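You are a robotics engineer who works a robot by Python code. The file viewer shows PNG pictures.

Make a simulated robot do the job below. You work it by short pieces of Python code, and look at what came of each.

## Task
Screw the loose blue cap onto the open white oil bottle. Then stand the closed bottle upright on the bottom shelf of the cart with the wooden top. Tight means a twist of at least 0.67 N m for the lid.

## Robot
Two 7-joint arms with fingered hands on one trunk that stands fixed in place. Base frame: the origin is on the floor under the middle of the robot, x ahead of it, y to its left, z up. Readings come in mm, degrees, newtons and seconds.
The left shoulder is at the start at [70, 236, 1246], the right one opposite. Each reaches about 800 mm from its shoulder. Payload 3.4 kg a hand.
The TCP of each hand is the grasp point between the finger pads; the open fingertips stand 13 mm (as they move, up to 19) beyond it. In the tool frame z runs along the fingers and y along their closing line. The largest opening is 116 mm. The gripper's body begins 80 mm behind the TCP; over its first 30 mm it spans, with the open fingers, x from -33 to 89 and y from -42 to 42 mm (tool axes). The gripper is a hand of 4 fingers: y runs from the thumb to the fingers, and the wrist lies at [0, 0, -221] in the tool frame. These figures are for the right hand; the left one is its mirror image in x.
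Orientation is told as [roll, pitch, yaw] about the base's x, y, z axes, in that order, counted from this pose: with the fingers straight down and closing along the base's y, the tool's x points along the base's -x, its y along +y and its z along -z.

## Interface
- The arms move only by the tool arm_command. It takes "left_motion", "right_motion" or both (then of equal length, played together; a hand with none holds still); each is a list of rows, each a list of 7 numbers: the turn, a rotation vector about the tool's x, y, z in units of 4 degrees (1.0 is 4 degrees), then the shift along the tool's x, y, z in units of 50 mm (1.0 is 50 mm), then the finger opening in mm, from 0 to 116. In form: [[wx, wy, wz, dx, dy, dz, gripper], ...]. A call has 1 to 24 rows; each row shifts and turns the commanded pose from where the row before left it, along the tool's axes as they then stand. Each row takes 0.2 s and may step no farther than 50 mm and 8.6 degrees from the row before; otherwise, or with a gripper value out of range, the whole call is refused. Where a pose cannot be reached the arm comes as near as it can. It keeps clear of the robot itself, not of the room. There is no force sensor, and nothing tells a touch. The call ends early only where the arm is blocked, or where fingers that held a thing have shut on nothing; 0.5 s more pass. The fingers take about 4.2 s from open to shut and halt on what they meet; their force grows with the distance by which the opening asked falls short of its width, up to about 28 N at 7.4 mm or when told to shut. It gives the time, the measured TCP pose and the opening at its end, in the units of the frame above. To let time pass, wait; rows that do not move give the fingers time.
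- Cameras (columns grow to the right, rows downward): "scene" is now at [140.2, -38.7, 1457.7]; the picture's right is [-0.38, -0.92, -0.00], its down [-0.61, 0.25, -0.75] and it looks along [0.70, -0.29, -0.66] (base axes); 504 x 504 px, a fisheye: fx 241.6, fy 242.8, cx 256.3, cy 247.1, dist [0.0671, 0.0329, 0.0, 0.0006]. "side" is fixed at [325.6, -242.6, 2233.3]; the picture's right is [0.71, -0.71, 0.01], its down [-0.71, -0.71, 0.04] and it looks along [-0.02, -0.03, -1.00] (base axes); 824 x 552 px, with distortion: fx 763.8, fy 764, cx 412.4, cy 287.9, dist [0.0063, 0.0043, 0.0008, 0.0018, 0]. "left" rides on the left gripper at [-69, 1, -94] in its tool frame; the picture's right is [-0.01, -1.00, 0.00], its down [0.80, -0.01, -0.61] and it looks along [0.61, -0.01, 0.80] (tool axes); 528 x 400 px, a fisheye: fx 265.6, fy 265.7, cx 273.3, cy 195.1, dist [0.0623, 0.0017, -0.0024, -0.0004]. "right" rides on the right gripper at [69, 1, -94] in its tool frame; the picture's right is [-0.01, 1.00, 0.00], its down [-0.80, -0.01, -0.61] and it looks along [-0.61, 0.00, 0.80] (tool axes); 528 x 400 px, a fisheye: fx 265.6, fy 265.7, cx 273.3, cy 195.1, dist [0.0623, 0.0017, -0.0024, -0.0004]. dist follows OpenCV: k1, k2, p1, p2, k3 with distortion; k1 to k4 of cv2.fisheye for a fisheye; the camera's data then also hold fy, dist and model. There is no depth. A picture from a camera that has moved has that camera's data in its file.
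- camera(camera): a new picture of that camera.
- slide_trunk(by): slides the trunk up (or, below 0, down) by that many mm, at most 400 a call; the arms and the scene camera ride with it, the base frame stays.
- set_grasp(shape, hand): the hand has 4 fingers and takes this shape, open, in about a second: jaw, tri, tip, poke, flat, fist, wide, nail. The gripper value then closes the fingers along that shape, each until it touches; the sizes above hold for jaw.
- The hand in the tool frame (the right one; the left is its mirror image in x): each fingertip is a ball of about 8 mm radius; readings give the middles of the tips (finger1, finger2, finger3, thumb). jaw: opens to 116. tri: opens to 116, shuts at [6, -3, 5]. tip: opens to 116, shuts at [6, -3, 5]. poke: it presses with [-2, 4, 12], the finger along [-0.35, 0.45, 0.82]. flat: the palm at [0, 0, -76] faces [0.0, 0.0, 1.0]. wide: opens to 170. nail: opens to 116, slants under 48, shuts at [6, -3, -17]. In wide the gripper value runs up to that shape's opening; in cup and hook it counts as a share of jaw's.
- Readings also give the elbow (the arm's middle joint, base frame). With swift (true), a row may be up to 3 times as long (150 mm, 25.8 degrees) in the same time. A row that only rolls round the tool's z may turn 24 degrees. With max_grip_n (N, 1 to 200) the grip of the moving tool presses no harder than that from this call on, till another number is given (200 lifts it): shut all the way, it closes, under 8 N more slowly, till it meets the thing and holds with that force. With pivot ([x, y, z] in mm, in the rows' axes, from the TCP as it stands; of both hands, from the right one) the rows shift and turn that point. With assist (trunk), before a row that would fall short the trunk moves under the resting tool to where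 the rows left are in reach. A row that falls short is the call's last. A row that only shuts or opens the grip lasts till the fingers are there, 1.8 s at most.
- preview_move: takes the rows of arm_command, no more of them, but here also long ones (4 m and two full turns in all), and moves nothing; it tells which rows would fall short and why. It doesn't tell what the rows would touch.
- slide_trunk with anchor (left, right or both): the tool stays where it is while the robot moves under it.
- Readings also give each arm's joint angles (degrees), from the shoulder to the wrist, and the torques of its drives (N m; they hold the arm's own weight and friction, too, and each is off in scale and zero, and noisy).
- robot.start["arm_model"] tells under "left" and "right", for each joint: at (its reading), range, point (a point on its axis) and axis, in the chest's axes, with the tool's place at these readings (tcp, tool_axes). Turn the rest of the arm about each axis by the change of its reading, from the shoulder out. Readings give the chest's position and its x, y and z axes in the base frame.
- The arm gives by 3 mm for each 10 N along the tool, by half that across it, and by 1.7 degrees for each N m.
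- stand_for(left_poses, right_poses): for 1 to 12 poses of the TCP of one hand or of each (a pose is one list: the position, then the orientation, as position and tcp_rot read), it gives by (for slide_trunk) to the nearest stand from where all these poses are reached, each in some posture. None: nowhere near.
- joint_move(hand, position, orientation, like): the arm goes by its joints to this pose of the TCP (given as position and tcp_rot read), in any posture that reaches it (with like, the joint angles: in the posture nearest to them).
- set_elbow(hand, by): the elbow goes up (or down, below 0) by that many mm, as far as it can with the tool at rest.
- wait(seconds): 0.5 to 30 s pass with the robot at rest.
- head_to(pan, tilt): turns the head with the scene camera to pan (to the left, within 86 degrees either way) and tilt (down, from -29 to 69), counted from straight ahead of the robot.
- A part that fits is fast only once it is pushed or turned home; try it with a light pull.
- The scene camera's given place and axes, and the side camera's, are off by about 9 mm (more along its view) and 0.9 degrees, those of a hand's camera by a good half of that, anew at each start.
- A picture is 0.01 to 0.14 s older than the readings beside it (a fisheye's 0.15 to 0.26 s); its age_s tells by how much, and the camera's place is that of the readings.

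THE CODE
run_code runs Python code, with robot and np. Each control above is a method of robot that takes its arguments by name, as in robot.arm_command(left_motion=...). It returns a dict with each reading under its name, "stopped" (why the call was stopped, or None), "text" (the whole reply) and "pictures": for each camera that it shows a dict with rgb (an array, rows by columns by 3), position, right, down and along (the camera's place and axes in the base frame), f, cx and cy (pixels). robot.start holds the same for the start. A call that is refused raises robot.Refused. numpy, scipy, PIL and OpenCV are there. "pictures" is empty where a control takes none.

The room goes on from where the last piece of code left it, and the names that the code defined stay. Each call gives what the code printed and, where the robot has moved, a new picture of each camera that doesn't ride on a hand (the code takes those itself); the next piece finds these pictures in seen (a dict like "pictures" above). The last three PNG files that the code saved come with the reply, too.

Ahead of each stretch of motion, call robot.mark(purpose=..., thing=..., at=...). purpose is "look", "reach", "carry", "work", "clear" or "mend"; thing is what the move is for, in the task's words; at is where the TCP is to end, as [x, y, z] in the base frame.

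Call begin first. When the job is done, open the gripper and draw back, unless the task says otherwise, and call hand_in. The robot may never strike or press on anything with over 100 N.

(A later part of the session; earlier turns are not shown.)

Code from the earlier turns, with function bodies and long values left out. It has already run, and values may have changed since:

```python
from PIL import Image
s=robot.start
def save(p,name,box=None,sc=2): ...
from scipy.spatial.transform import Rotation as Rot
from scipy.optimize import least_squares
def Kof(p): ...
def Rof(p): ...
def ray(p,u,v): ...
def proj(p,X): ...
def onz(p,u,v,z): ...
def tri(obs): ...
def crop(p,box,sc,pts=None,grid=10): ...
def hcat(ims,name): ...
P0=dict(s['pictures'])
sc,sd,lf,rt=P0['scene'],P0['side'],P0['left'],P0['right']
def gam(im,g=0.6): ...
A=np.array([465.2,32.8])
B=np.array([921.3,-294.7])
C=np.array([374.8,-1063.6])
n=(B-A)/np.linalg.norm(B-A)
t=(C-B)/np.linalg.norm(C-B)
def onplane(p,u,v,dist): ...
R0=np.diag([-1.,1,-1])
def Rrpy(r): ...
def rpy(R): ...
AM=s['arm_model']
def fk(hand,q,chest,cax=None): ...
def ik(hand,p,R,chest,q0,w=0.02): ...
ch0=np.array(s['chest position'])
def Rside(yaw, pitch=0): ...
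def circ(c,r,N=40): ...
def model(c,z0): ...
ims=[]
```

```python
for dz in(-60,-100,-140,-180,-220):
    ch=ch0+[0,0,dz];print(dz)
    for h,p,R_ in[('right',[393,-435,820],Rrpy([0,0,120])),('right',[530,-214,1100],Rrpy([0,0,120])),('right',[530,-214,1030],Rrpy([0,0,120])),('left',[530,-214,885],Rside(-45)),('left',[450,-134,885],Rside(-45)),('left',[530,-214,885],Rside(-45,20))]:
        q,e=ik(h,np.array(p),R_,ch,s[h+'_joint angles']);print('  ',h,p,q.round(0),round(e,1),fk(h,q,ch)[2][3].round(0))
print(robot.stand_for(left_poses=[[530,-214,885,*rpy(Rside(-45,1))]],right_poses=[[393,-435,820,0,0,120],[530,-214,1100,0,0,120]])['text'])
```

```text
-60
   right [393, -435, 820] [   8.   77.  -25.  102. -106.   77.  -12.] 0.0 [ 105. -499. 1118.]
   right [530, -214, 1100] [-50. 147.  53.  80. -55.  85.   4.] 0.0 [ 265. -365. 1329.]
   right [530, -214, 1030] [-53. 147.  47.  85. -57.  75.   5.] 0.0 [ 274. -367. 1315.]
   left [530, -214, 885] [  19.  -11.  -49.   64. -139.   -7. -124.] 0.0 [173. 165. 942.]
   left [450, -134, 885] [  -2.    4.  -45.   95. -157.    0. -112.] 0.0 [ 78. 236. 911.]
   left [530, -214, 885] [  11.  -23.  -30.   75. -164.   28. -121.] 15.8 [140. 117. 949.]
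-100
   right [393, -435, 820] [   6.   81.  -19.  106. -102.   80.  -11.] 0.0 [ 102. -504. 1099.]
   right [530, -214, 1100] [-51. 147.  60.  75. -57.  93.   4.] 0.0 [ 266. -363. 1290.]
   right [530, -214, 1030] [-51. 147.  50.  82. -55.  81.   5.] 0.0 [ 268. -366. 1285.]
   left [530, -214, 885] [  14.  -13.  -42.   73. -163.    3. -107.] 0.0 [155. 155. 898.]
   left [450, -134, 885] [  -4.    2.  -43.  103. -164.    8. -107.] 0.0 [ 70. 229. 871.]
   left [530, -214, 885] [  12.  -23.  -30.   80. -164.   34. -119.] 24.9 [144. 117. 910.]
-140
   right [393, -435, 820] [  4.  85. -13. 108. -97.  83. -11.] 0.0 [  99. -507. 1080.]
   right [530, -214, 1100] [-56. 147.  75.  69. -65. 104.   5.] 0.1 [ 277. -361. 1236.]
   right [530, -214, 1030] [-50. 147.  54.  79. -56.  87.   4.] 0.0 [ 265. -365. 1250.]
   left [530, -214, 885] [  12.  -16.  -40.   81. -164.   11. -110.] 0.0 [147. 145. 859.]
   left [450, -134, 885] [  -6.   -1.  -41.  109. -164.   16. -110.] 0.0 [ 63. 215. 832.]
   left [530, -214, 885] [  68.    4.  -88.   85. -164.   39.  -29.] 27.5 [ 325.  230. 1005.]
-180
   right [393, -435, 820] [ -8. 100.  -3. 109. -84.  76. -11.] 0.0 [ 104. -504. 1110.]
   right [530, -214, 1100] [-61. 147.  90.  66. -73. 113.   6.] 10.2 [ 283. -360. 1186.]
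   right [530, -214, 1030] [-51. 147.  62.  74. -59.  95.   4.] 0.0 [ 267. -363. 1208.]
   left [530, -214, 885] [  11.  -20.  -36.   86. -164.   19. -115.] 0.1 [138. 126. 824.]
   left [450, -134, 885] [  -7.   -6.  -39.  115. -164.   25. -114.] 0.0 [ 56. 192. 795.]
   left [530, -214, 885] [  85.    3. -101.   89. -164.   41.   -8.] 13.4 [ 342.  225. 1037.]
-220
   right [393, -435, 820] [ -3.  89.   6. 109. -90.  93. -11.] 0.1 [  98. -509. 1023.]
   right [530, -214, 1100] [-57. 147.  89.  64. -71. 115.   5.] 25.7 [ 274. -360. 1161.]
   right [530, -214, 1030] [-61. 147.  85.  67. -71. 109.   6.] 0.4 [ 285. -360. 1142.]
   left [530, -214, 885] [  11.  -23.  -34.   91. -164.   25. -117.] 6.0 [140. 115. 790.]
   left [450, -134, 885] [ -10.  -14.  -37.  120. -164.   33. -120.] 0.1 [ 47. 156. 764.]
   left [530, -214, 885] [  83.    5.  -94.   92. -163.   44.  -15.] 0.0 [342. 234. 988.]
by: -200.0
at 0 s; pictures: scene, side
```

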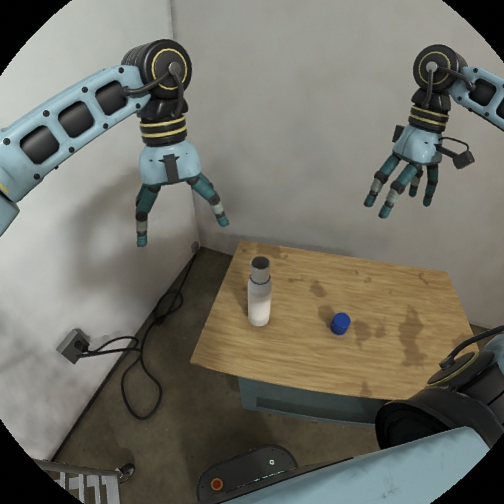

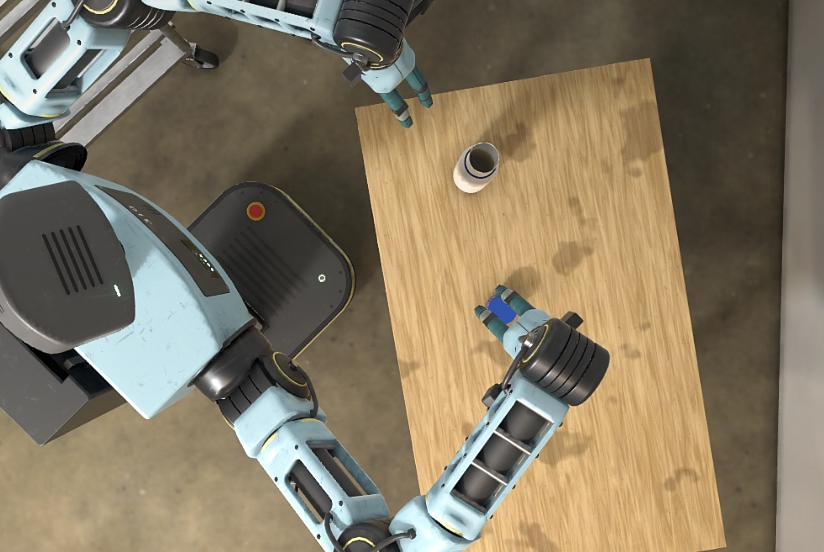

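```python
robot.mark(purpose='reach',thing='white oil bottle and blue cap',at=[368,-424,1134])
r=robot.slide_trunk(by=-130);print(r['text'])
def snap(names=('scene','side','left','right')):
    return {k:robot.camera(camera=k)['pictures'][k] for k in names}
P1=snap();r1=r
gam(crop(P1['scene'],(160,300,440,470),5,grid=20)).save('a.png')
hcat([crop(P1['left'],(0,0,528,400),1.7,grid=50),crop(P1['right'],(0,0,528,400),1.7,grid=50)],'b.png')
```

```text
t: 2.3
left_position: [472.3, -47.7, 1108.7]
left_tcp_rot: [0.0, 0.1, 0.0]
left_grip_width: 115.8
left_shape: jaw
left_fingertips: [[-19.5, 65.6, 4.1], [19.2, 65.7, 5.1], [18.9, -66.8, 5.0], [-18.5, -66.2, 5.6]]
left_joint angles: [115.6, -1.9, -85.3, 57.1, -69.9, 106.5, -27.0]
left_joint torques: [14.97, 2.37, 3.09, -1.98, -0.08, -0.1, -0.02]
left_elbow: [314.8, 198.6, 1230.7]
right_position: [367.4, -423.6, 1134.3]
right_tcp_rot: [0.1, 0.1, 0.1]
right_grip_width: 115.8
right_shape: jaw
right_fingertips: [[19.6, 65.9, 4.6], [-18.5, 66.4, 4.7], [-18.7, -65.9, 5.2], [18.7, -65.7, 5.3]]
right_joint angles: [8.7, 123.1, 10.5, 97.6, -53.8, 103.0, 102.4]
right_joint torques: [4.43, 8.25, 4.17, -2.61, -0.05, -0.05, -0.08]
right_elbow: [74.4, -462.8, 1272.8]
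trunk travel left (down, up): [-623.0, 317.0]
chest position: [1.3, -2.0, 1117.6]
chest axes: [[1.0, 0.0, -0.0021], [0.0, 1.0, 0.0017], [0.0021, -0.0017, 1.0]]
head pan, tilt: [-22.7, 40.8]
at 2 s; pictures: scene, side, a.png, b.png
```

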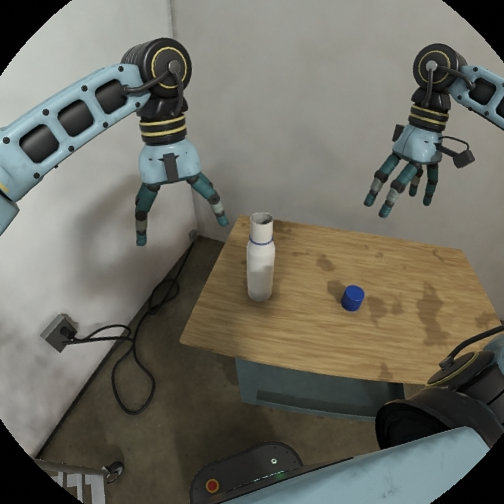

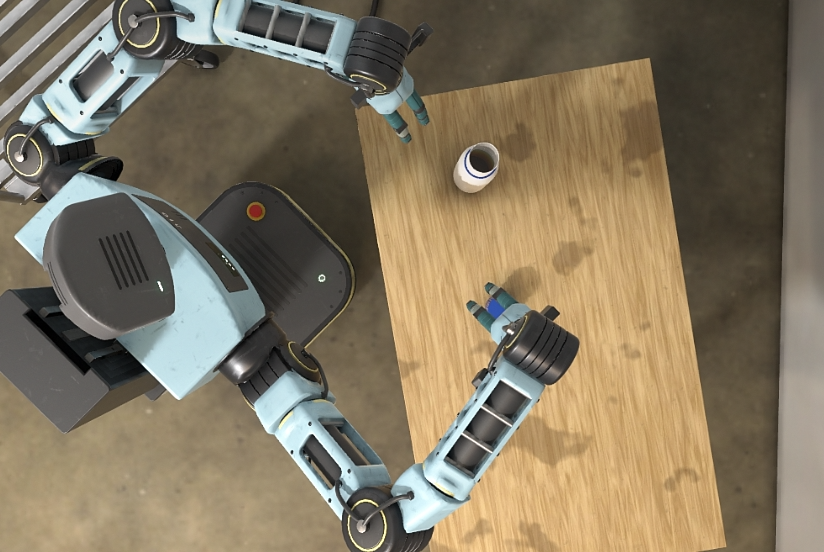

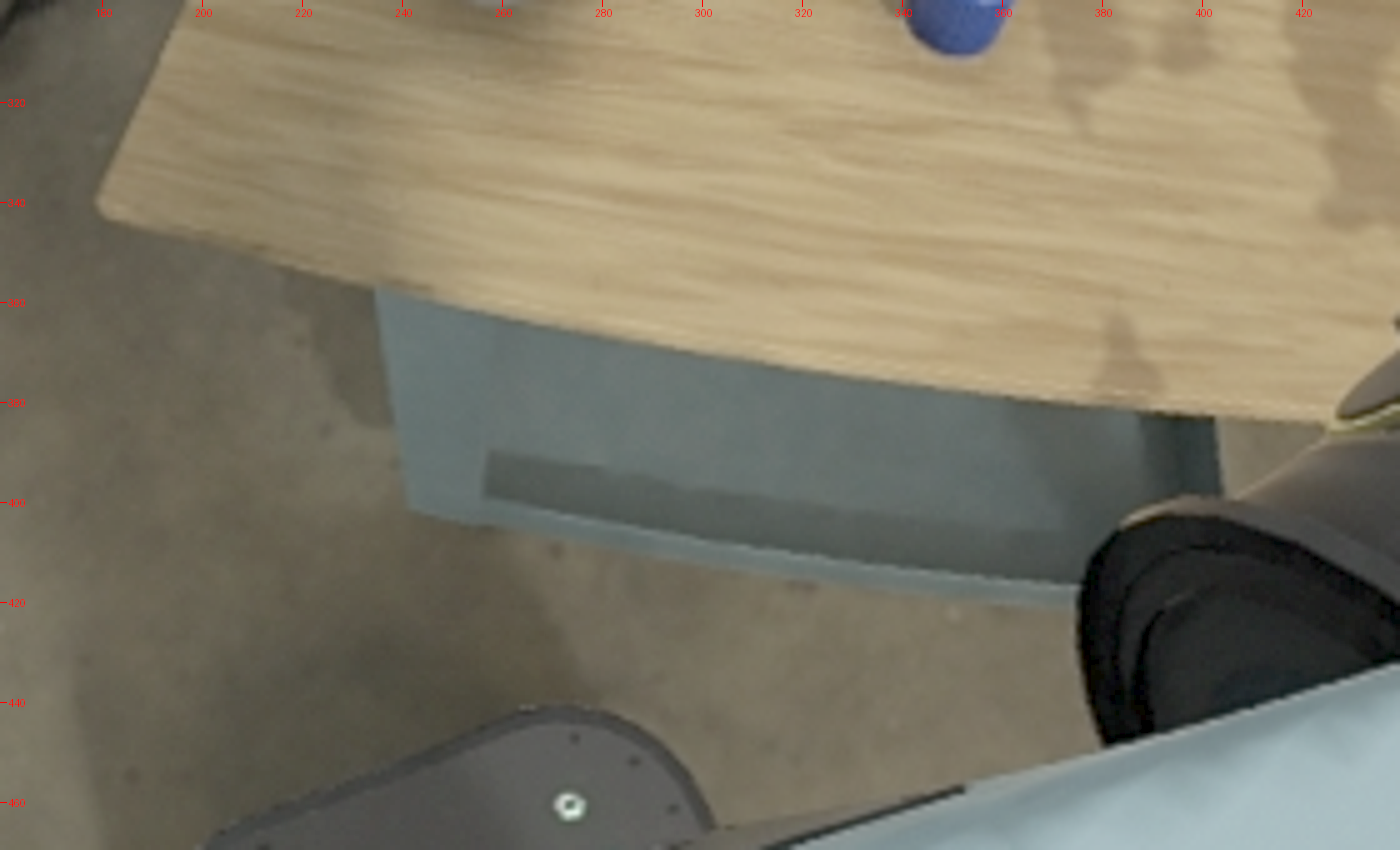

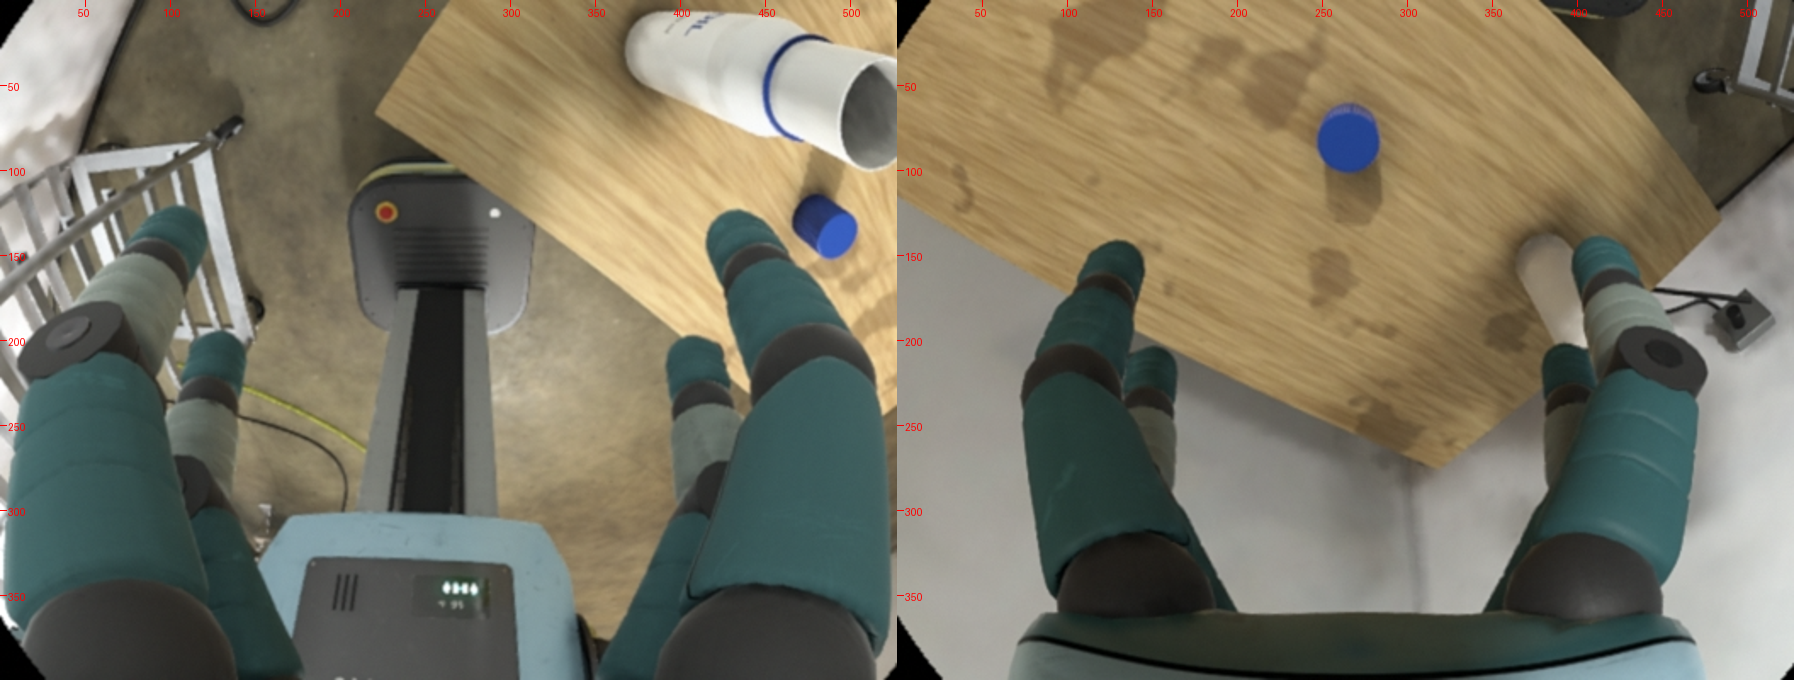

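```python
sc1=P1['scene'];print(sc1['position'])
print(tri([(sc,256,406),(sc1,256.2,398.5)]),tri([(sc,320,417),(sc1,324,411)]),tri([(sc,242,408),(sc1,241.5,401.5)]))
def enh(im):
    a=np.array(im).astype(float);lo,hi=np.percentile(a,1),np.percentile(a,99);return Image.fromarray((np.clip((a-lo)/(hi-lo),0,1)*255).astype('uint8'))
hcat([enh(crop(sc,(225,385,285,425),14,grid=5)),enh(crop(sc1,(225,375,285,415),14,grid=5))],'a.png')
hcat([crop(sc1,(235,200,375,320),8)],'b.png')
hcat([crop(P1['left'],(360,0,528,160),6),crop(P1['right'],(235,50,295,110),10)],'c.png')
```

```text
[ 139.6  -38.5 1328.1]
(array([ 373.7, -134.4,  335.4]), [0.5, 0.5]) (array([ 239.8, -451.5,   21.2]), [4.4, 4.4]) (array([417.8, -81.2, 200. ]), [2.1, 2.1])
at 2 s; pictures: a.png, b.png, c.png
```

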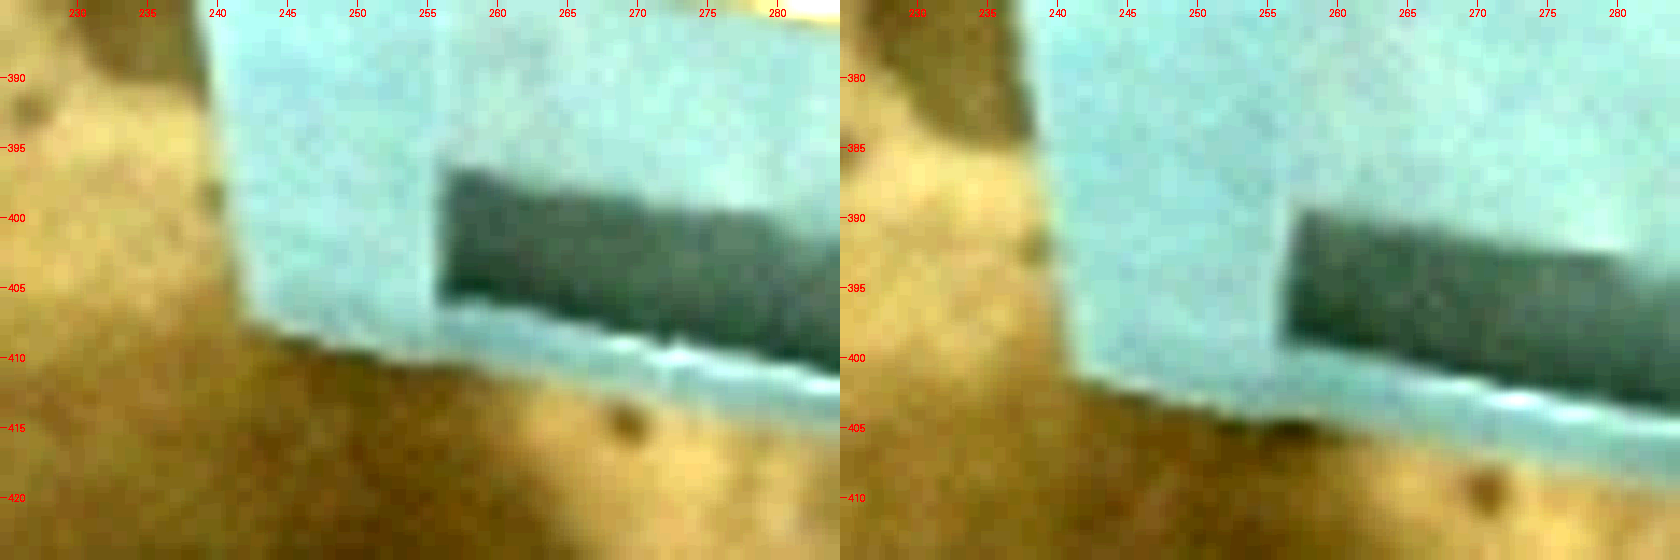

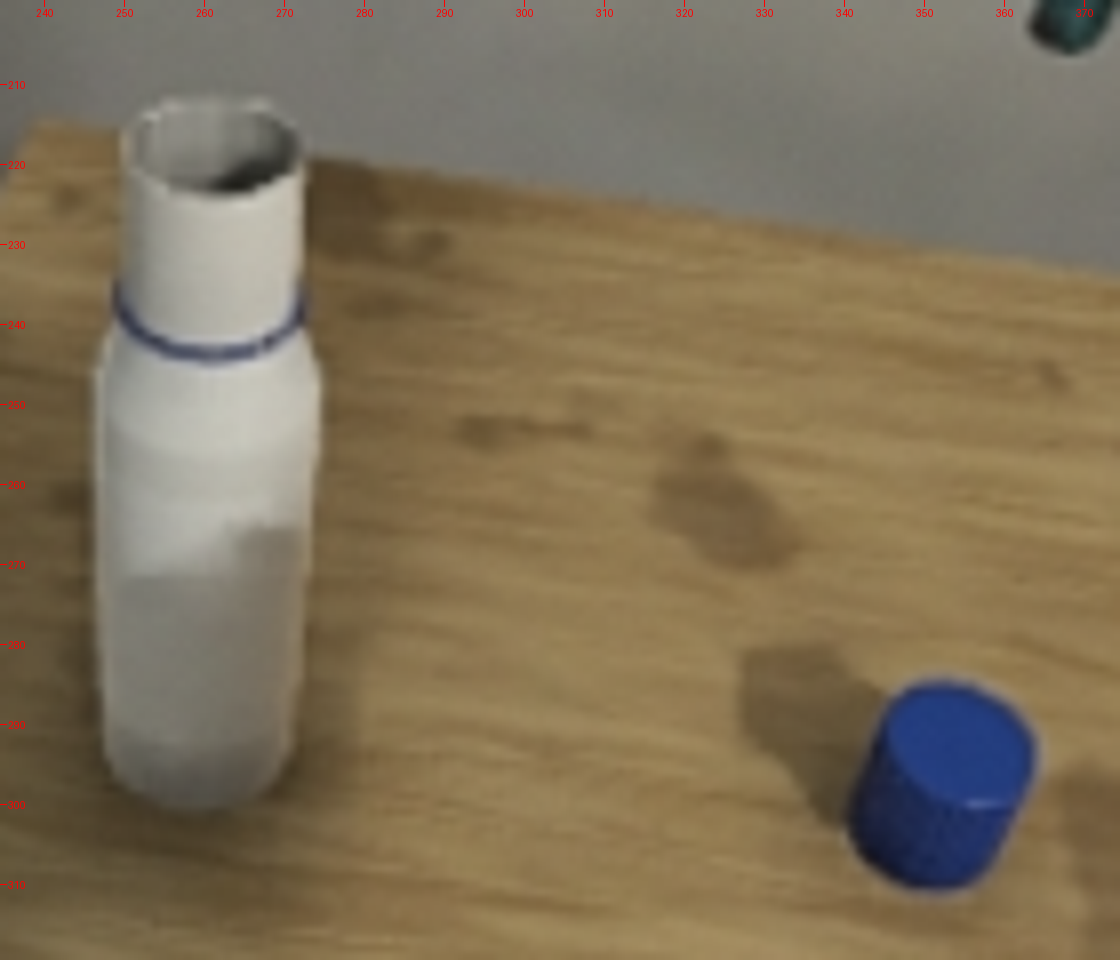

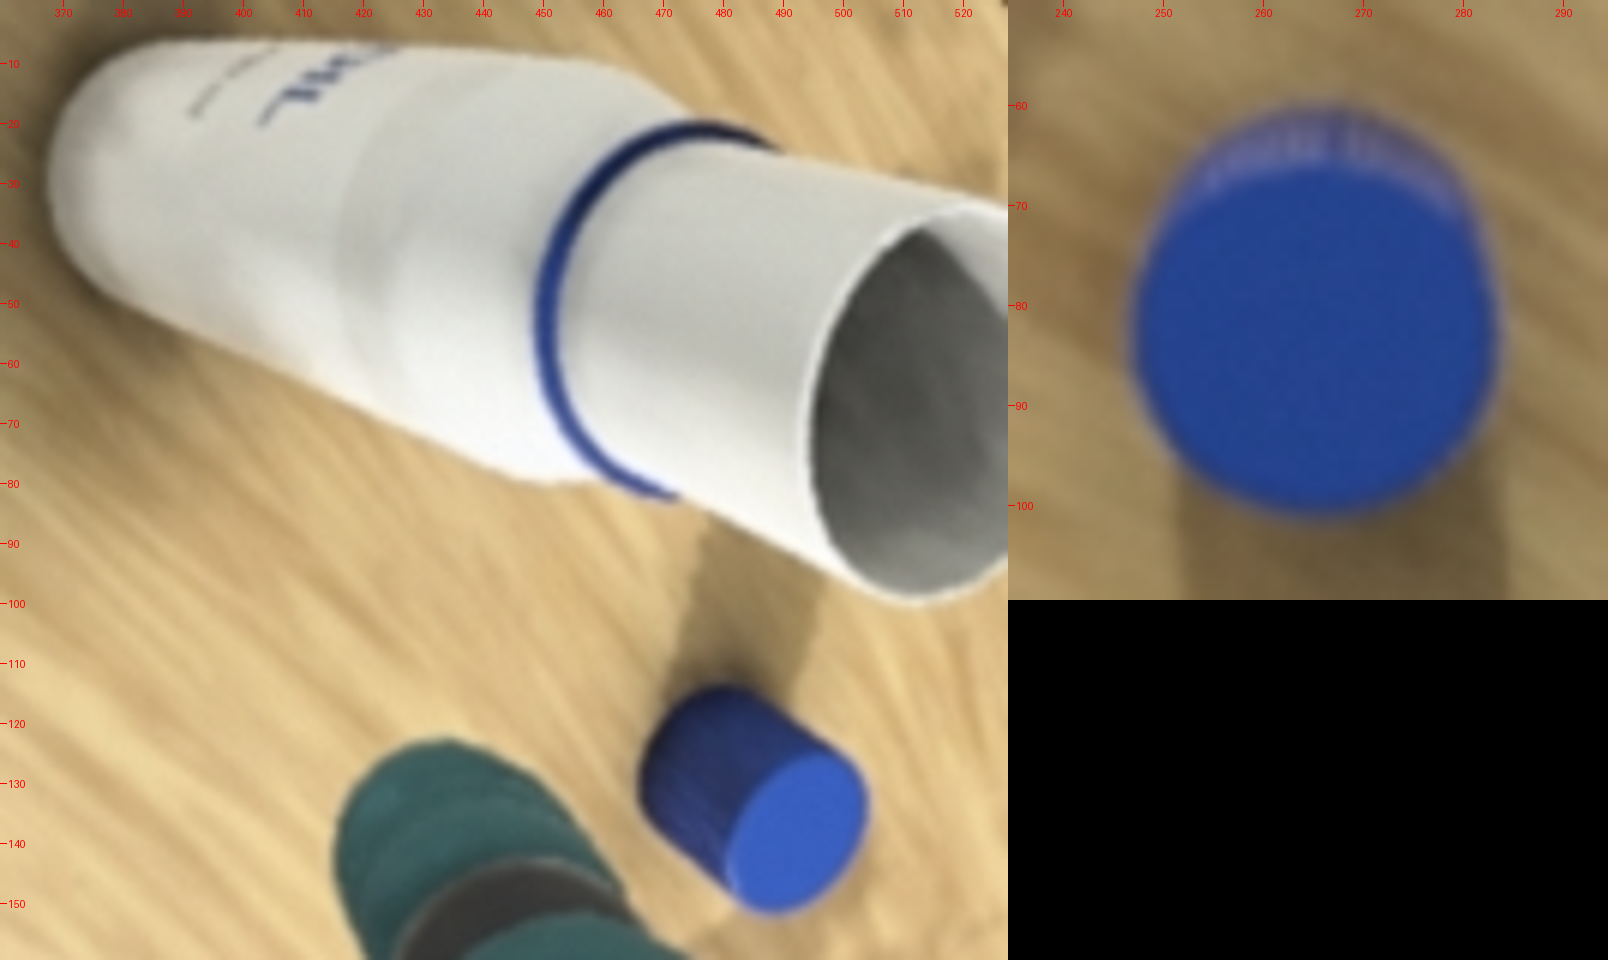

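```python
from scipy.spatial.transform import Slerp
from scipy.interpolate import CubicSpline
def pose(r,h): return np.array(r[h+'_position'],float),Rrpy(r[h+'_tcp_rot'])
def rows_from(start,poses,g):
    p,R_=start;out=[]
    gs=g if np.ndim(g) else [g]*len(poses)
    for (p2,R2),gg in zip(poses,gs):
        w=np.degrees(Rot.from_matrix(R_.T@R2).as_rotvec())/4;d=R_.T@(p2-p)/50
        out.append([float(x) for x in (*w,*d,gg)]);p,R_=p2,R2
    return out
def ease(N,a=0.2):
    u=(np.arange(N)+.5)/N;v=np.minimum(1,np.minimum(u,1-u)/a+0.15) if a>0 else np.ones(N)
    return np.minimum(np.cumsum(v)/v.sum(),1)
def bez(pts,u):
    pts=[np.array(p,float) for p in pts]
    while len(pts)>1: pts=[a*(1-u)+b*u for a,b in zip(pts,pts[1:])]
    return pts[0]
def path(start,p2,R2,N,via=(),a=0.2):
    sl=Slerp([0,1],Rot.from_matrix([start[1],R2]))
    return [(bez([start[0],*via,p2],u),sl(u).as_matrix()) for u in ease(N,a)]
def chk(rows):
    a=np.array(rows);return np.linalg.norm(a[:,:3],axis=1).max()*4,np.linalg.norm(a[:,3:6],axis=1).max()*50
def show(r,hs=('left','right')):
    print('t',r['t'],'stopped',r['stopped'],'chest',r.get('chest position'))
    for h in hs:
        print(h,r[h+'_position'],r[h+'_tcp_rot'],'grip',r[h+'_grip_width'],'\n  q',r[h+'_joint angles'],'\n  tau',r[h+'_joint torques'],'elbow',r[h+'_elbow'])
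print('mouth',tri([(sc,259.9,262.2),(sc1,261,217.8)]),tri([(lf,429,39),(P1['left'],517,66.5)]))
print('cap',tri([(sc,341.6,318.9),(sc1,354.8,292.2)]),tri([(lf,454,111),(P1['left'],492.3,138.2)]),tri([(rt,266.6,67.3),(P1['right'],265.2,83.4)]))
bot=np.array([532,-216.])
for yaw in(-40,-50,-60,-70,-80):
    RL=Rside(yaw,12);pg=np.array([*bot,898])-RL[:,2]*95
    rl=rows_from(pose(r,'left'),path(pose(r,'left'),pg,RL,18),116)
    pv=robot.preview_move(left_motion=rl+[[0,0,0,0,0,1,116]]*2);print(yaw,pg,chk(rl),pv['text'])
print(pv.keys())
```

```text
mouth (array([ 525.6, -209.3, 1042.6]), [0.7, 0.7]) (array([ 535.7, -212.4, 1050.6]), [0.5, 0.5])
cap (array([ 388.4, -420.7,  845.3]), [1.3, 1.3]) (array([ 399.1, -428.5,  849.8]), [0.2, 0.2]) (array([ 392.2, -435.5,  840.7]), [0.6, 0.6])
-40 [ 460.82 -156.27  917.75] (np.float64(5.601760540316174), np.float64(14.282839724906191)) left hand would fall short: row 15, 16, 17, 18, 19, 20 (row 15: joint 5 at its end (1 is at the shoulder); short by 5.0 mm and 2.0 degrees; another posture of the arm reaches the last pose; with assist the robot looks for a place from which the rows are in reach)
left fingertips at the last pose, as now bent (base frame): [[584.0, -173.0, 915.0], [578.0, -168.0, 877.0], [493.0, -269.0, 877.0], [499.0, -275.0, 914.0]]
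-50 [ 472.27 -144.82  917.75] (np.float64(5.878501634950749), np.float64(13.91078530753517)) left hand would fall short: row 15, 16, 17, 18, 19 (row 15: joint 5 at its end (1 is at the shoulder); short by 13.0 mm and 5.0 degrees; another posture of the arm reaches the last pose; with assist the robot looks for a place from which the rows are in reach)
left fingertips at the last pose, as now bent (base frame): [[590.0, -183.0, 914.0], [585.0, -177.0, 877.0], [484.0, -262.0, 877.0], [489.0, -268.0, 914.0]]
-60 [ 485.54 -135.53  917.75] (np.float64(6.199434032789795), np.float64(13.674936016942432)) every row is in reach
left fingertips at the last pose, as now bent (base frame): [[595.0, -194.0, 915.0], [591.0, -187.0, 877.0], [477.0, -253.0, 877.0], [481.0, -260.0, 914.0]]
-70 [ 500.22 -128.68  917.75] (np.float64(6.557743608184598), np.float64(13.589664305004076)) every row is in reach
left fingertips at the last pose, as now bent (base frame): [[598.0, -205.0, 915.0], [595.0, -198.0, 878.0], [471.0, -243.0, 877.0], [474.0, -251.0, 914.0]]
-80 [ 515.86 -124.49  917.75] (np.float64(6.94726851664097), np.float64(13.660376690343925)) every row is in reach
left fingertips at the last pose, as now bent (base frame): [[599.0, -217.0, 915.0], [597.0, -209.0, 877.0], [467.0, -232.0, 877.0], [469.0, -240.0, 914.0]]
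dict_keys(['stopped', 'text', 'every row is in reach', 'left fingertips at the last pose, as now bent (base frame)', 'pictures'])
at 2 s; pictures: scene, side
```

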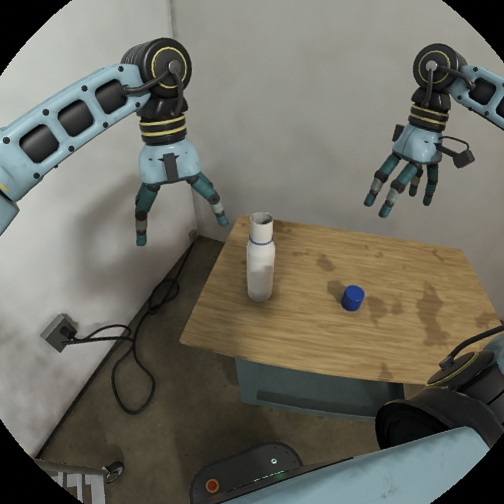

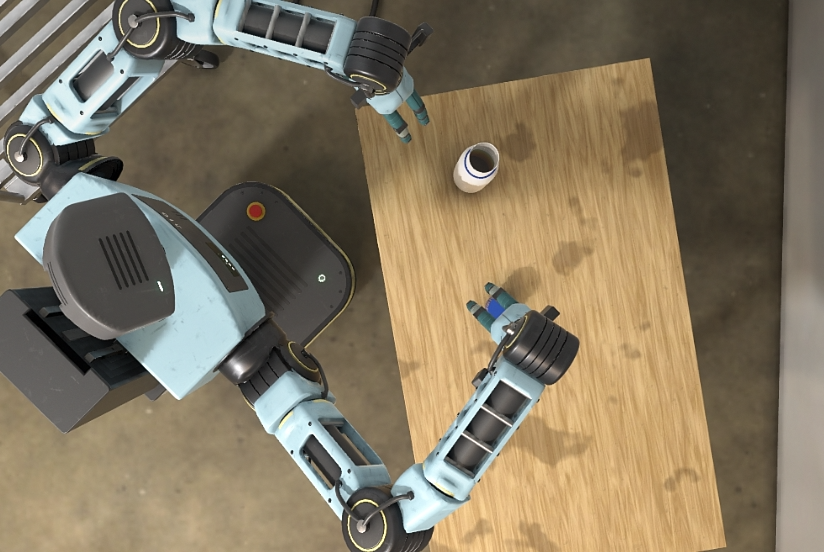

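```python
def cart(nn,tt,z): return np.array([*(A+nn*n+tt*t),z])
for tt in(340,400,460):
  for yaw in(-55,-70,-85):
    out=[]
    for pit in(0,12):
        RL=Rside(yaw,pit+0.01);o=list(rpy(RL))
        ps=[[*cart(-50,tt-60,460),*o],[*cart(110,tt,460),*o],[*cart(110,tt,350),*o]]
        out.append([robot.stand_for(left_poses=[[float(x) for x in p]]).get('by') for p in ps]+[robot.stand_for(left_poses=[[float(x) for x in p] for p in ps]).get('by')])
    print(tt,yaw,cart(110,tt,0),out)
```

```text
340 -55 [ 357.58 -308.49    0.  ] [[-300.0, -600.0, None, None], [-300.0, -500.0, -500.0, None]]
340 -70 [ 357.58 -308.49    0.  ] [[-300.0, -400.0, -500.0, -400.0], [-300.0, -500.0, -600.0, None]]
340 -85 [ 357.58 -308.49    0.  ] [[-300.0, -500.0, -600.0, -600.0], [-300.0, -500.0, -600.0, -600.0]]
400 -55 [ 322.82 -357.4     0.  ] [[-300.0, -600.0, None, None], [-300.0, None, None, None]]
400 -70 [ 322.82 -357.4     0.  ] [[-300.0, -500.0, -600.0, None], [-300.0, -500.0, -600.0, None]]
400 -85 [ 322.82 -357.4     0.  ] [[-300.0, -500.0, -600.0, -600.0], [-300.0, -500.0, -600.0, -600.0]]
460 -55 [ 288.06 -406.3     0.  ] [[-300.0, None, None, None], [-400.0, None, None, None]]
460 -70 [ 288.06 -406.3     0.  ] [[-300.0, None, None, None], [-300.0, None, None, None]]
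460 -85 [ 288.06 -406.3     0.  ] [[-300.0, None, None, None], [-300.0, -600.0, -600.0, -600.0]]
at 2 s; pictures: scene, side
```

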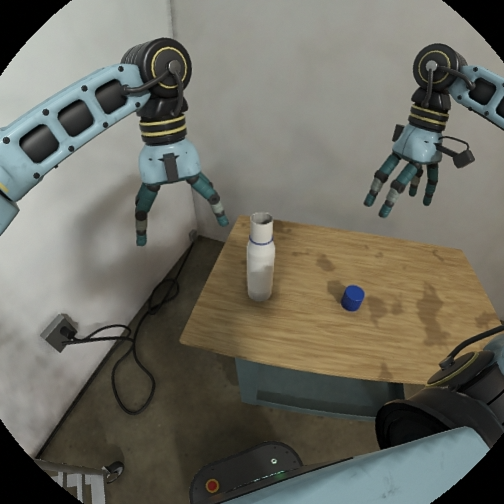

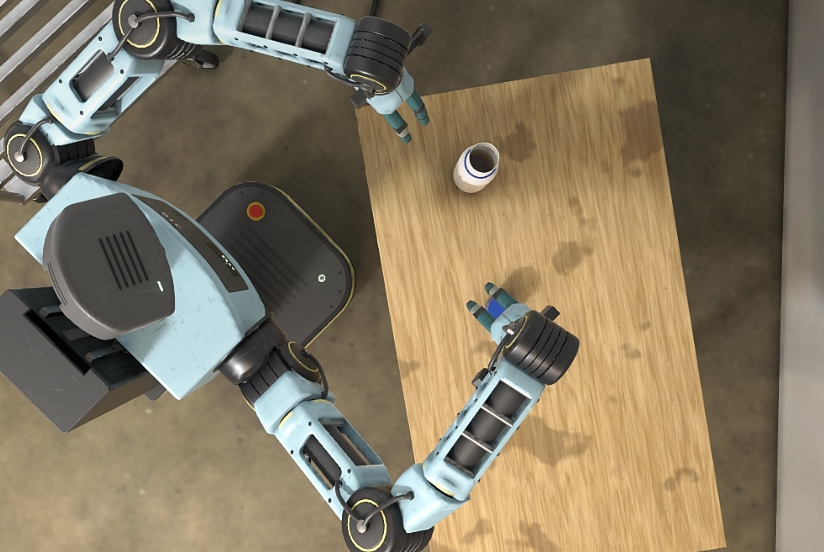

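```python
RL=Rside(-70,8);pg=np.array([*bot,912])-RL[:,2]*100
pl=path(pose(r,'left'),pg,RL,20,via=[[480,-60,990]],a=0.12)
pr=path(pose(r,'right'),[393,-435,905],Rrpy([0,0,145]),20,a=0.12)
tips=np.array([[19,66,5],[-19,66,5],[-19,-66,5],[19,-66,5],[-89,0,-85]])
print('min dist',min(np.linalg.norm((p+tips@R_.T)[:,:2]-bot,axis=1).min() for p,R_ in pl))
rl=rows_from(pose(r,'left'),pl,116);rr=rows_from(pose(r,'right'),pr,list(np.r_[[116]*10,np.linspace(112,80,10)]))
print(chk(rl),chk(rr))
pv=robot.preview_move(left_motion=rl,right_motion=rr);print(pv['text'])
if 'every row is in reach' in pv['text']:
    robot.mark(purpose='reach',thing='blue cap (right hand) and white oil bottle (left hand)',at=[393,-435,905])
    r=robot.arm_command(left_motion=rl,right_motion=rr);show(r)
    cmd={'left':pl[-1],'right':pr[-1]};print(pl[-1][0],rpy(pl[-1][1]))
    P2=snap();r2=r
    crop(P2['left'],(0,0,528,400),2.5,grid=50).save('a.png');crop(P2['right'],(0,0,528,400),2.5,grid=50).save('b.png')
```

```text
min dist 106.26826360745653
(np.float64(5.6767655126200145), np.float64(12.63253136940958)) (np.float64(7.9324880400642686), np.float64(12.646318367026291))
every row is in reach
left fingertips at the last pose, as now bent (base frame): [[562.0, -107.0, 944.0], [560.0, -102.0, 907.0], [436.0, -147.0, 906.0], [438.0, -152.0, 944.0]]
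right fingertips at the last pose, as now bent (base frame): [[370.0, -499.0, 900.0], [339.0, -477.0, 900.0], [415.0, -369.0, 900.0], [446.0, -391.0, 900.0]]
t 7.5 stopped None chest [2.6, -0.9, 1117.1]
left [498.5, -121.7, 926.8] [0.3, -81.9, -70.2] grip 115.8 
  q [64.9, 32.1, -88.9, 100.7, -150.9, 0.2, -52.5] 
  tau [15.29, -0.94, 4.67, 2.84, 0.13, -0.63, 0.03] elbow [292.0, 359.4, 1013.8]
right [391.2, -434.2, 907.2] [0.0, 0.0, 145.1] grip 81.8 
  q [9.6, 96.3, -11.1, 111.0, -84.8, 86.2, -35.4] 
  tau [5.88, 9.96, 5.37, -0.75, 0.1, -0.16, -0.09] elbow [93.7, -508.3, 1145.8]
[ 498.13 -122.95  925.92] [ -0. -82. -70.]
at 8 s; pictures: scene, side, a.png, b.png
```

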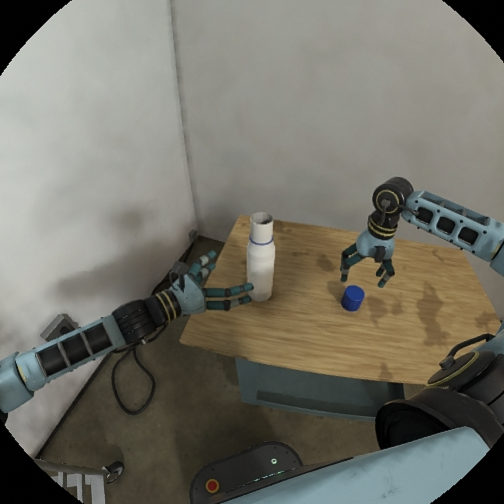

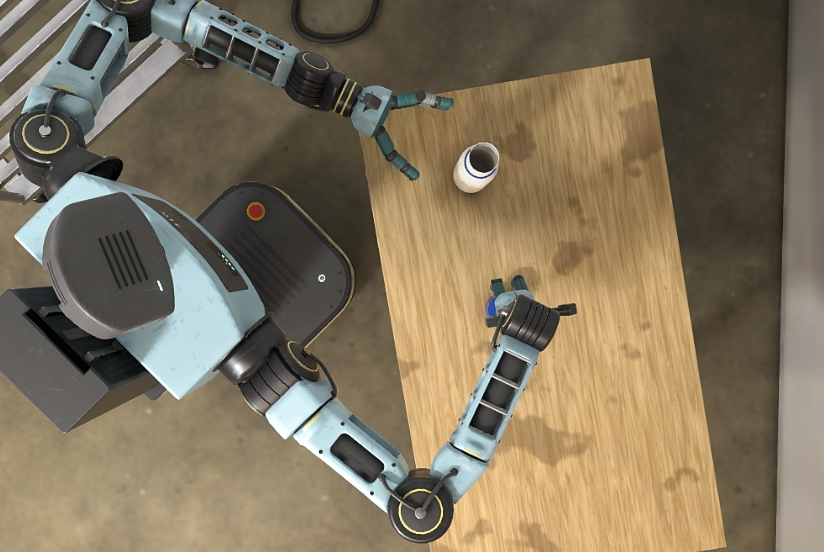

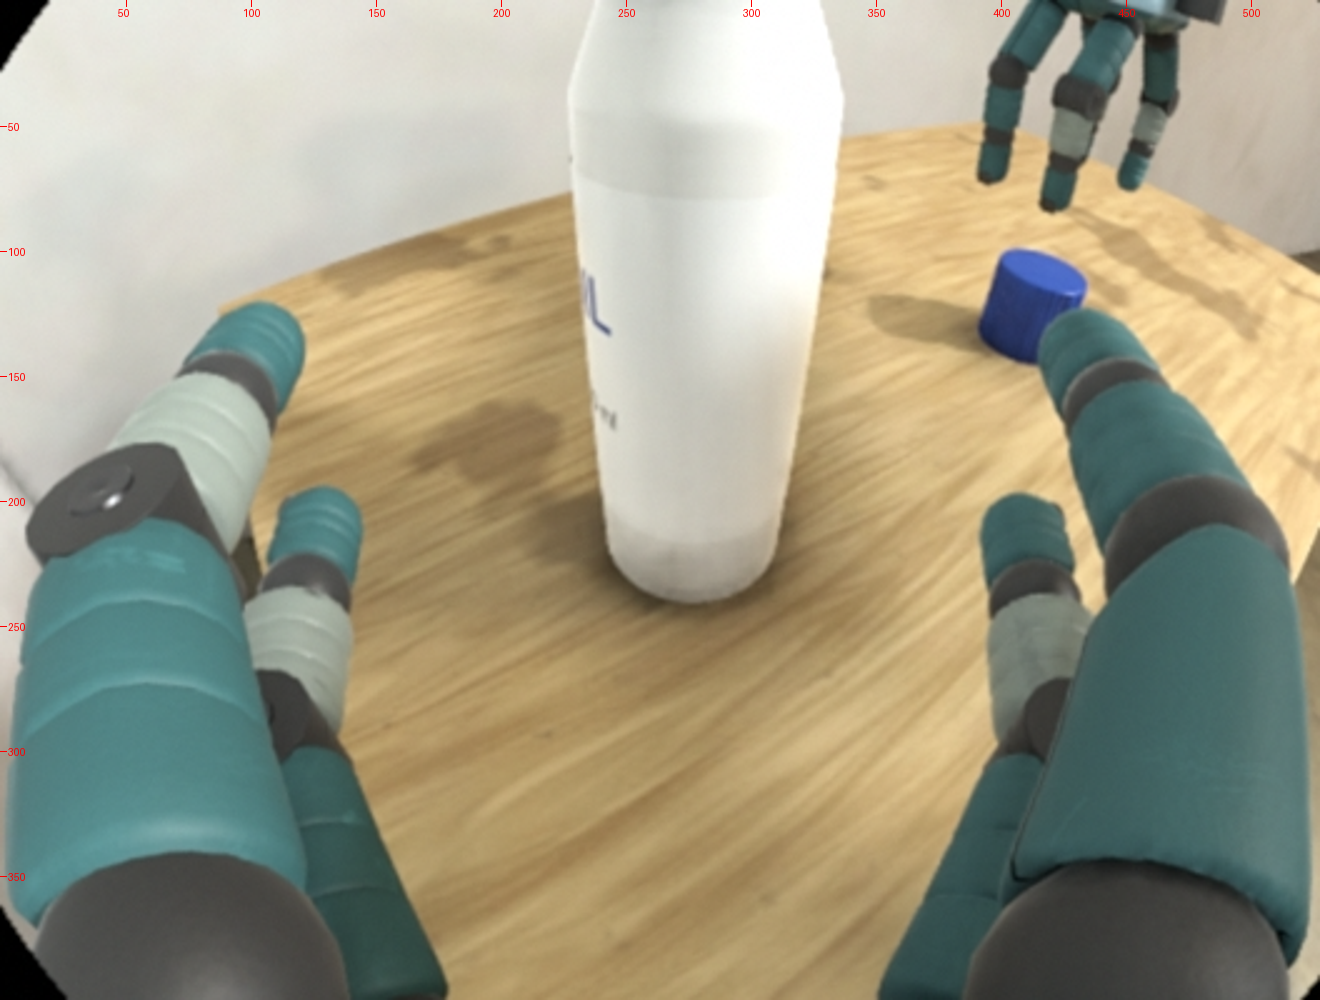

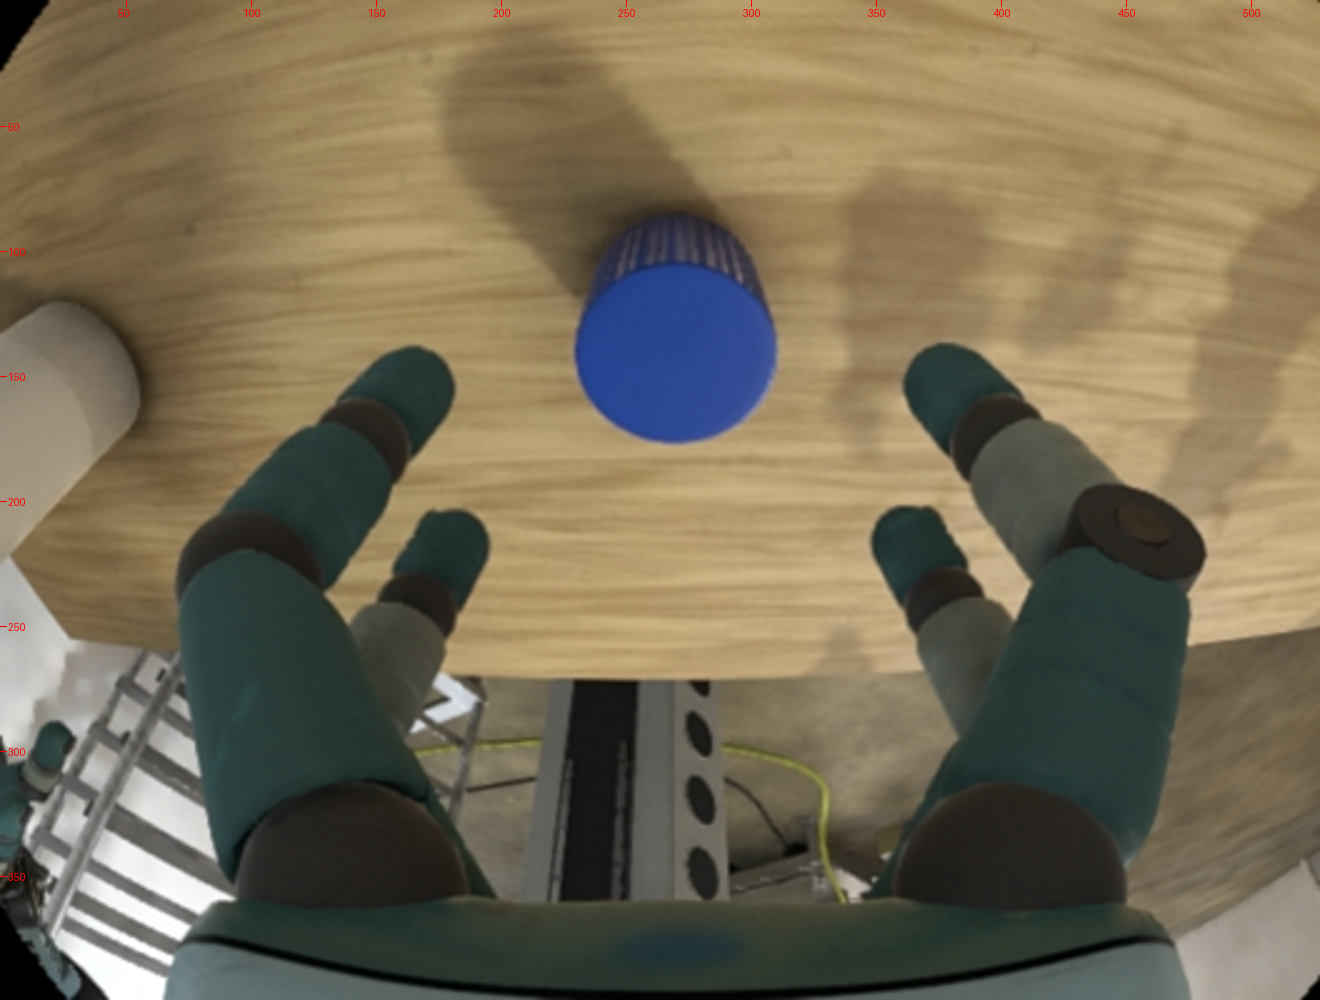

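```python
from scipy.ndimage import map_coordinates, gaussian_filter
PS=[P0,P1,P2];RS=[s,r1,r2];CN=['scene','side','left','right']
def corr(p,e):
    q=dict(p);Rc=Rof(p);U,_,Vt=np.linalg.svd(Rc);Rc=U@Vt
    q['position']=np.array(p['position'])+Rc.T@e[:3]
    R2=Rot.from_rotvec(np.radians(e[3:6])).as_matrix()@Rc
    q['right'],q['down'],q['along']=R2;return q
pobs={'mouth':[(0,'scene',259.9,262.2),(0,'side',483.7,156.8),(0,'left',429,39),(1,'scene',261,217.8),(1,'left',517,66.5)],
'cap':[(0,'scene',341.6,318.9),(0,'right',266.6,67.3),(0,'left',454,111),(0,'side',502,309),(1,'scene',354.8,292.2),(1,'left',492.3,138.2),(1,'right',265.2,83.4),(2,'right',270,141.5)],
'nl':[(0,'scene',190,361),(0,'side',355.5,107.5),(0,'left',233,55),(0,'right',453.5,106.5),(1,'scene',178.5,340),(1,'left',220,66.5),(1,'right',484,123.5),(2,'right',28,255)],
'fl':[(0,'scene',239.5,240.5),(0,'side',650,58),(0,'right',313,242),(1,'scene',238.3,214.3),(1,'right',319,275.5),(2,'left',86.5,122)],
'fr':[(0,'scene',447,272),(0,'side',725.5,546.5),(0,'right',28.5,91)],
'dot':[(0,'side',503,213.7),(0,'right',320.6,121.2),(2,'right',75.5,91)],
'red':[(0,'side',255.7,211),(0,'scene',216.5,484.2),(0,'left',231,113.3),(1,'left',227,124.7)],
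'wh':[(0,'side',321.5,277.7),(0,'scene',271.5,461.7),(0,'left',289,113.5),(1,'left',290.7,125.2),(1,'scene',273.4,460.6)]}
names=list(pobs);X0=np.array([tri([(PS[i][c],u,v) for i,c,u,v in pobs[k]])[0] for k in names])
sig=np.array([[5,5,8,.5,.5,.5]]*2+[[3,3,4,.3,.3,.3]]*2)
def f(x):
    E=x[:24].reshape(4,6);X=x[24:].reshape(-1,3);res=[(E/sig).ravel()]
    for k,Xk in zip(names,X):
        for i,c,u,v in pobs[k]: res.append((proj(corr(PS[i][c],E[CN.index(c)]),Xk)[0]-[u,v])/0.7)
    return np.concatenate(res)
so=least_squares(f,np.r_[np.zeros(24),X0.ravel()],loss='soft_l1')
E=so.x[:24].reshape(4,6);X=dict(zip(names,so.x[24:].reshape(-1,3)));print(E);print(X);print((so.fun[24:]*.7).round(1))
```

```text
[[ 3.38  0.15  0.57 -0.13 -0.28  0.47]
 [ 1.8   3.64 -3.76 -0.18 -0.12  0.47]
 [ 2.57  2.62 13.5   0.22 -0.24 -0.08]
 [-0.28 -0.44 -4.93 -0.04 -0.5  -0.31]]
{'mouth': array([ 524.82, -215.33, 1042.79]), 'cap': array([ 388.41, -431.09,  845.01]), 'nl': array([458.84,  25.76, 793.85]), 'fl': array([ 917.22, -293.61,  794.71]), 'fr': array([  378.23, -1065.46,   787.77]), 'dot': array([ 518.12, -310.51,  795.75]), 'red': array([137.92, 121.61, 245.25]), 'wh': array([ 138.6 , -122.11,  249.94])}
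[-0.   0.1  0.2  0.2 -0.6  0.2 -0.1  0.   0.3 -0.1  0.3  0.2 -0.1  0.  -0.1 -0.2 -0.1  0.2 -0.2 -0.1  0.1  0.4 -0.  -0.  -0.2 -0.1 -0.5  0.2 -0.
  0.2 -0.6 -0.2 -0.4 -0.6  0.2  0.   0.6  0.   0.7  4.3  0.1 -0.1  0.4 -1.  -0.2 -0.5  0.6  0.   0.4  0.1 -0.3  0.   0.4  0.1 -0.6  0.  -0.   0.
 -0.3 -0.   0.3  0.   0.3 -0.   0.1  0.  -0.2 -0.2  0.1  0.   0.4 -0.2 -0.1  0.1  0.1 -0.1  0.1 -0.  -0.2 -0.  -0.   0.1  0.2  0. ]
at 8 s; pictures: none, as the robot has not moved
```

```python
def tipsW(rr_,h):
    p,R_=pose(rr_,h);return p+np.array(rr_[h+'_fingertips'])@R_.T
def sph(cam,c,rad=8,N=24):
    d=c-cam['position'];d/=np.linalg.norm(d);a=np.cross(d,cam['down']);a/=np.linalg.norm(a);b=np.cross(d,a)
    an=np.linspace(0,2*np.pi,N,endpoint=False);return c+rad*(np.outer(np.cos(an),a)+np.outer(np.sin(an),b))
ims=[]
for c in('left','right'):
    cam=corr(P2[c],E[CN.index(c)]);b=X['mouth'][:2];zt=794
    pts=np.vstack([sph(cam,T) for h in('left','right') for T in tipsW(r2,h)]+[circ([*b,zt],33),circ([*b,zt+60],33.5),circ([*b,zt+120],33.5),circ([*b,zt+165],33.5),circ(X['cap'],26),circ([*X['cap'][:2],zt],26)])
    crop(cam,(0,0,528,280),3.3,proj(cam,pts),grid=50).save(c+'.png')
ims=[]
for c,box,k in(('scene',(170,200,410,320),5),('side',(380,80,560,330),3.5)):
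    cam=corr(P2[c],E[CN.index(c)])
    pts=np.vstack([sph(cam,T,N=10) for h in('left','right') for T in tipsW(r2,h)]+[circ([*b,zt],33),circ(X['mouth'],24),circ(X['cap'],26),circ([*X['cap'][:2],zt],26)])
    ims.append(crop(cam,box,k,proj(cam,pts),grid=50))
hcat(ims,'a.png')
```

```text
at 8 s; pictures: left.png, right.png, a.png
```

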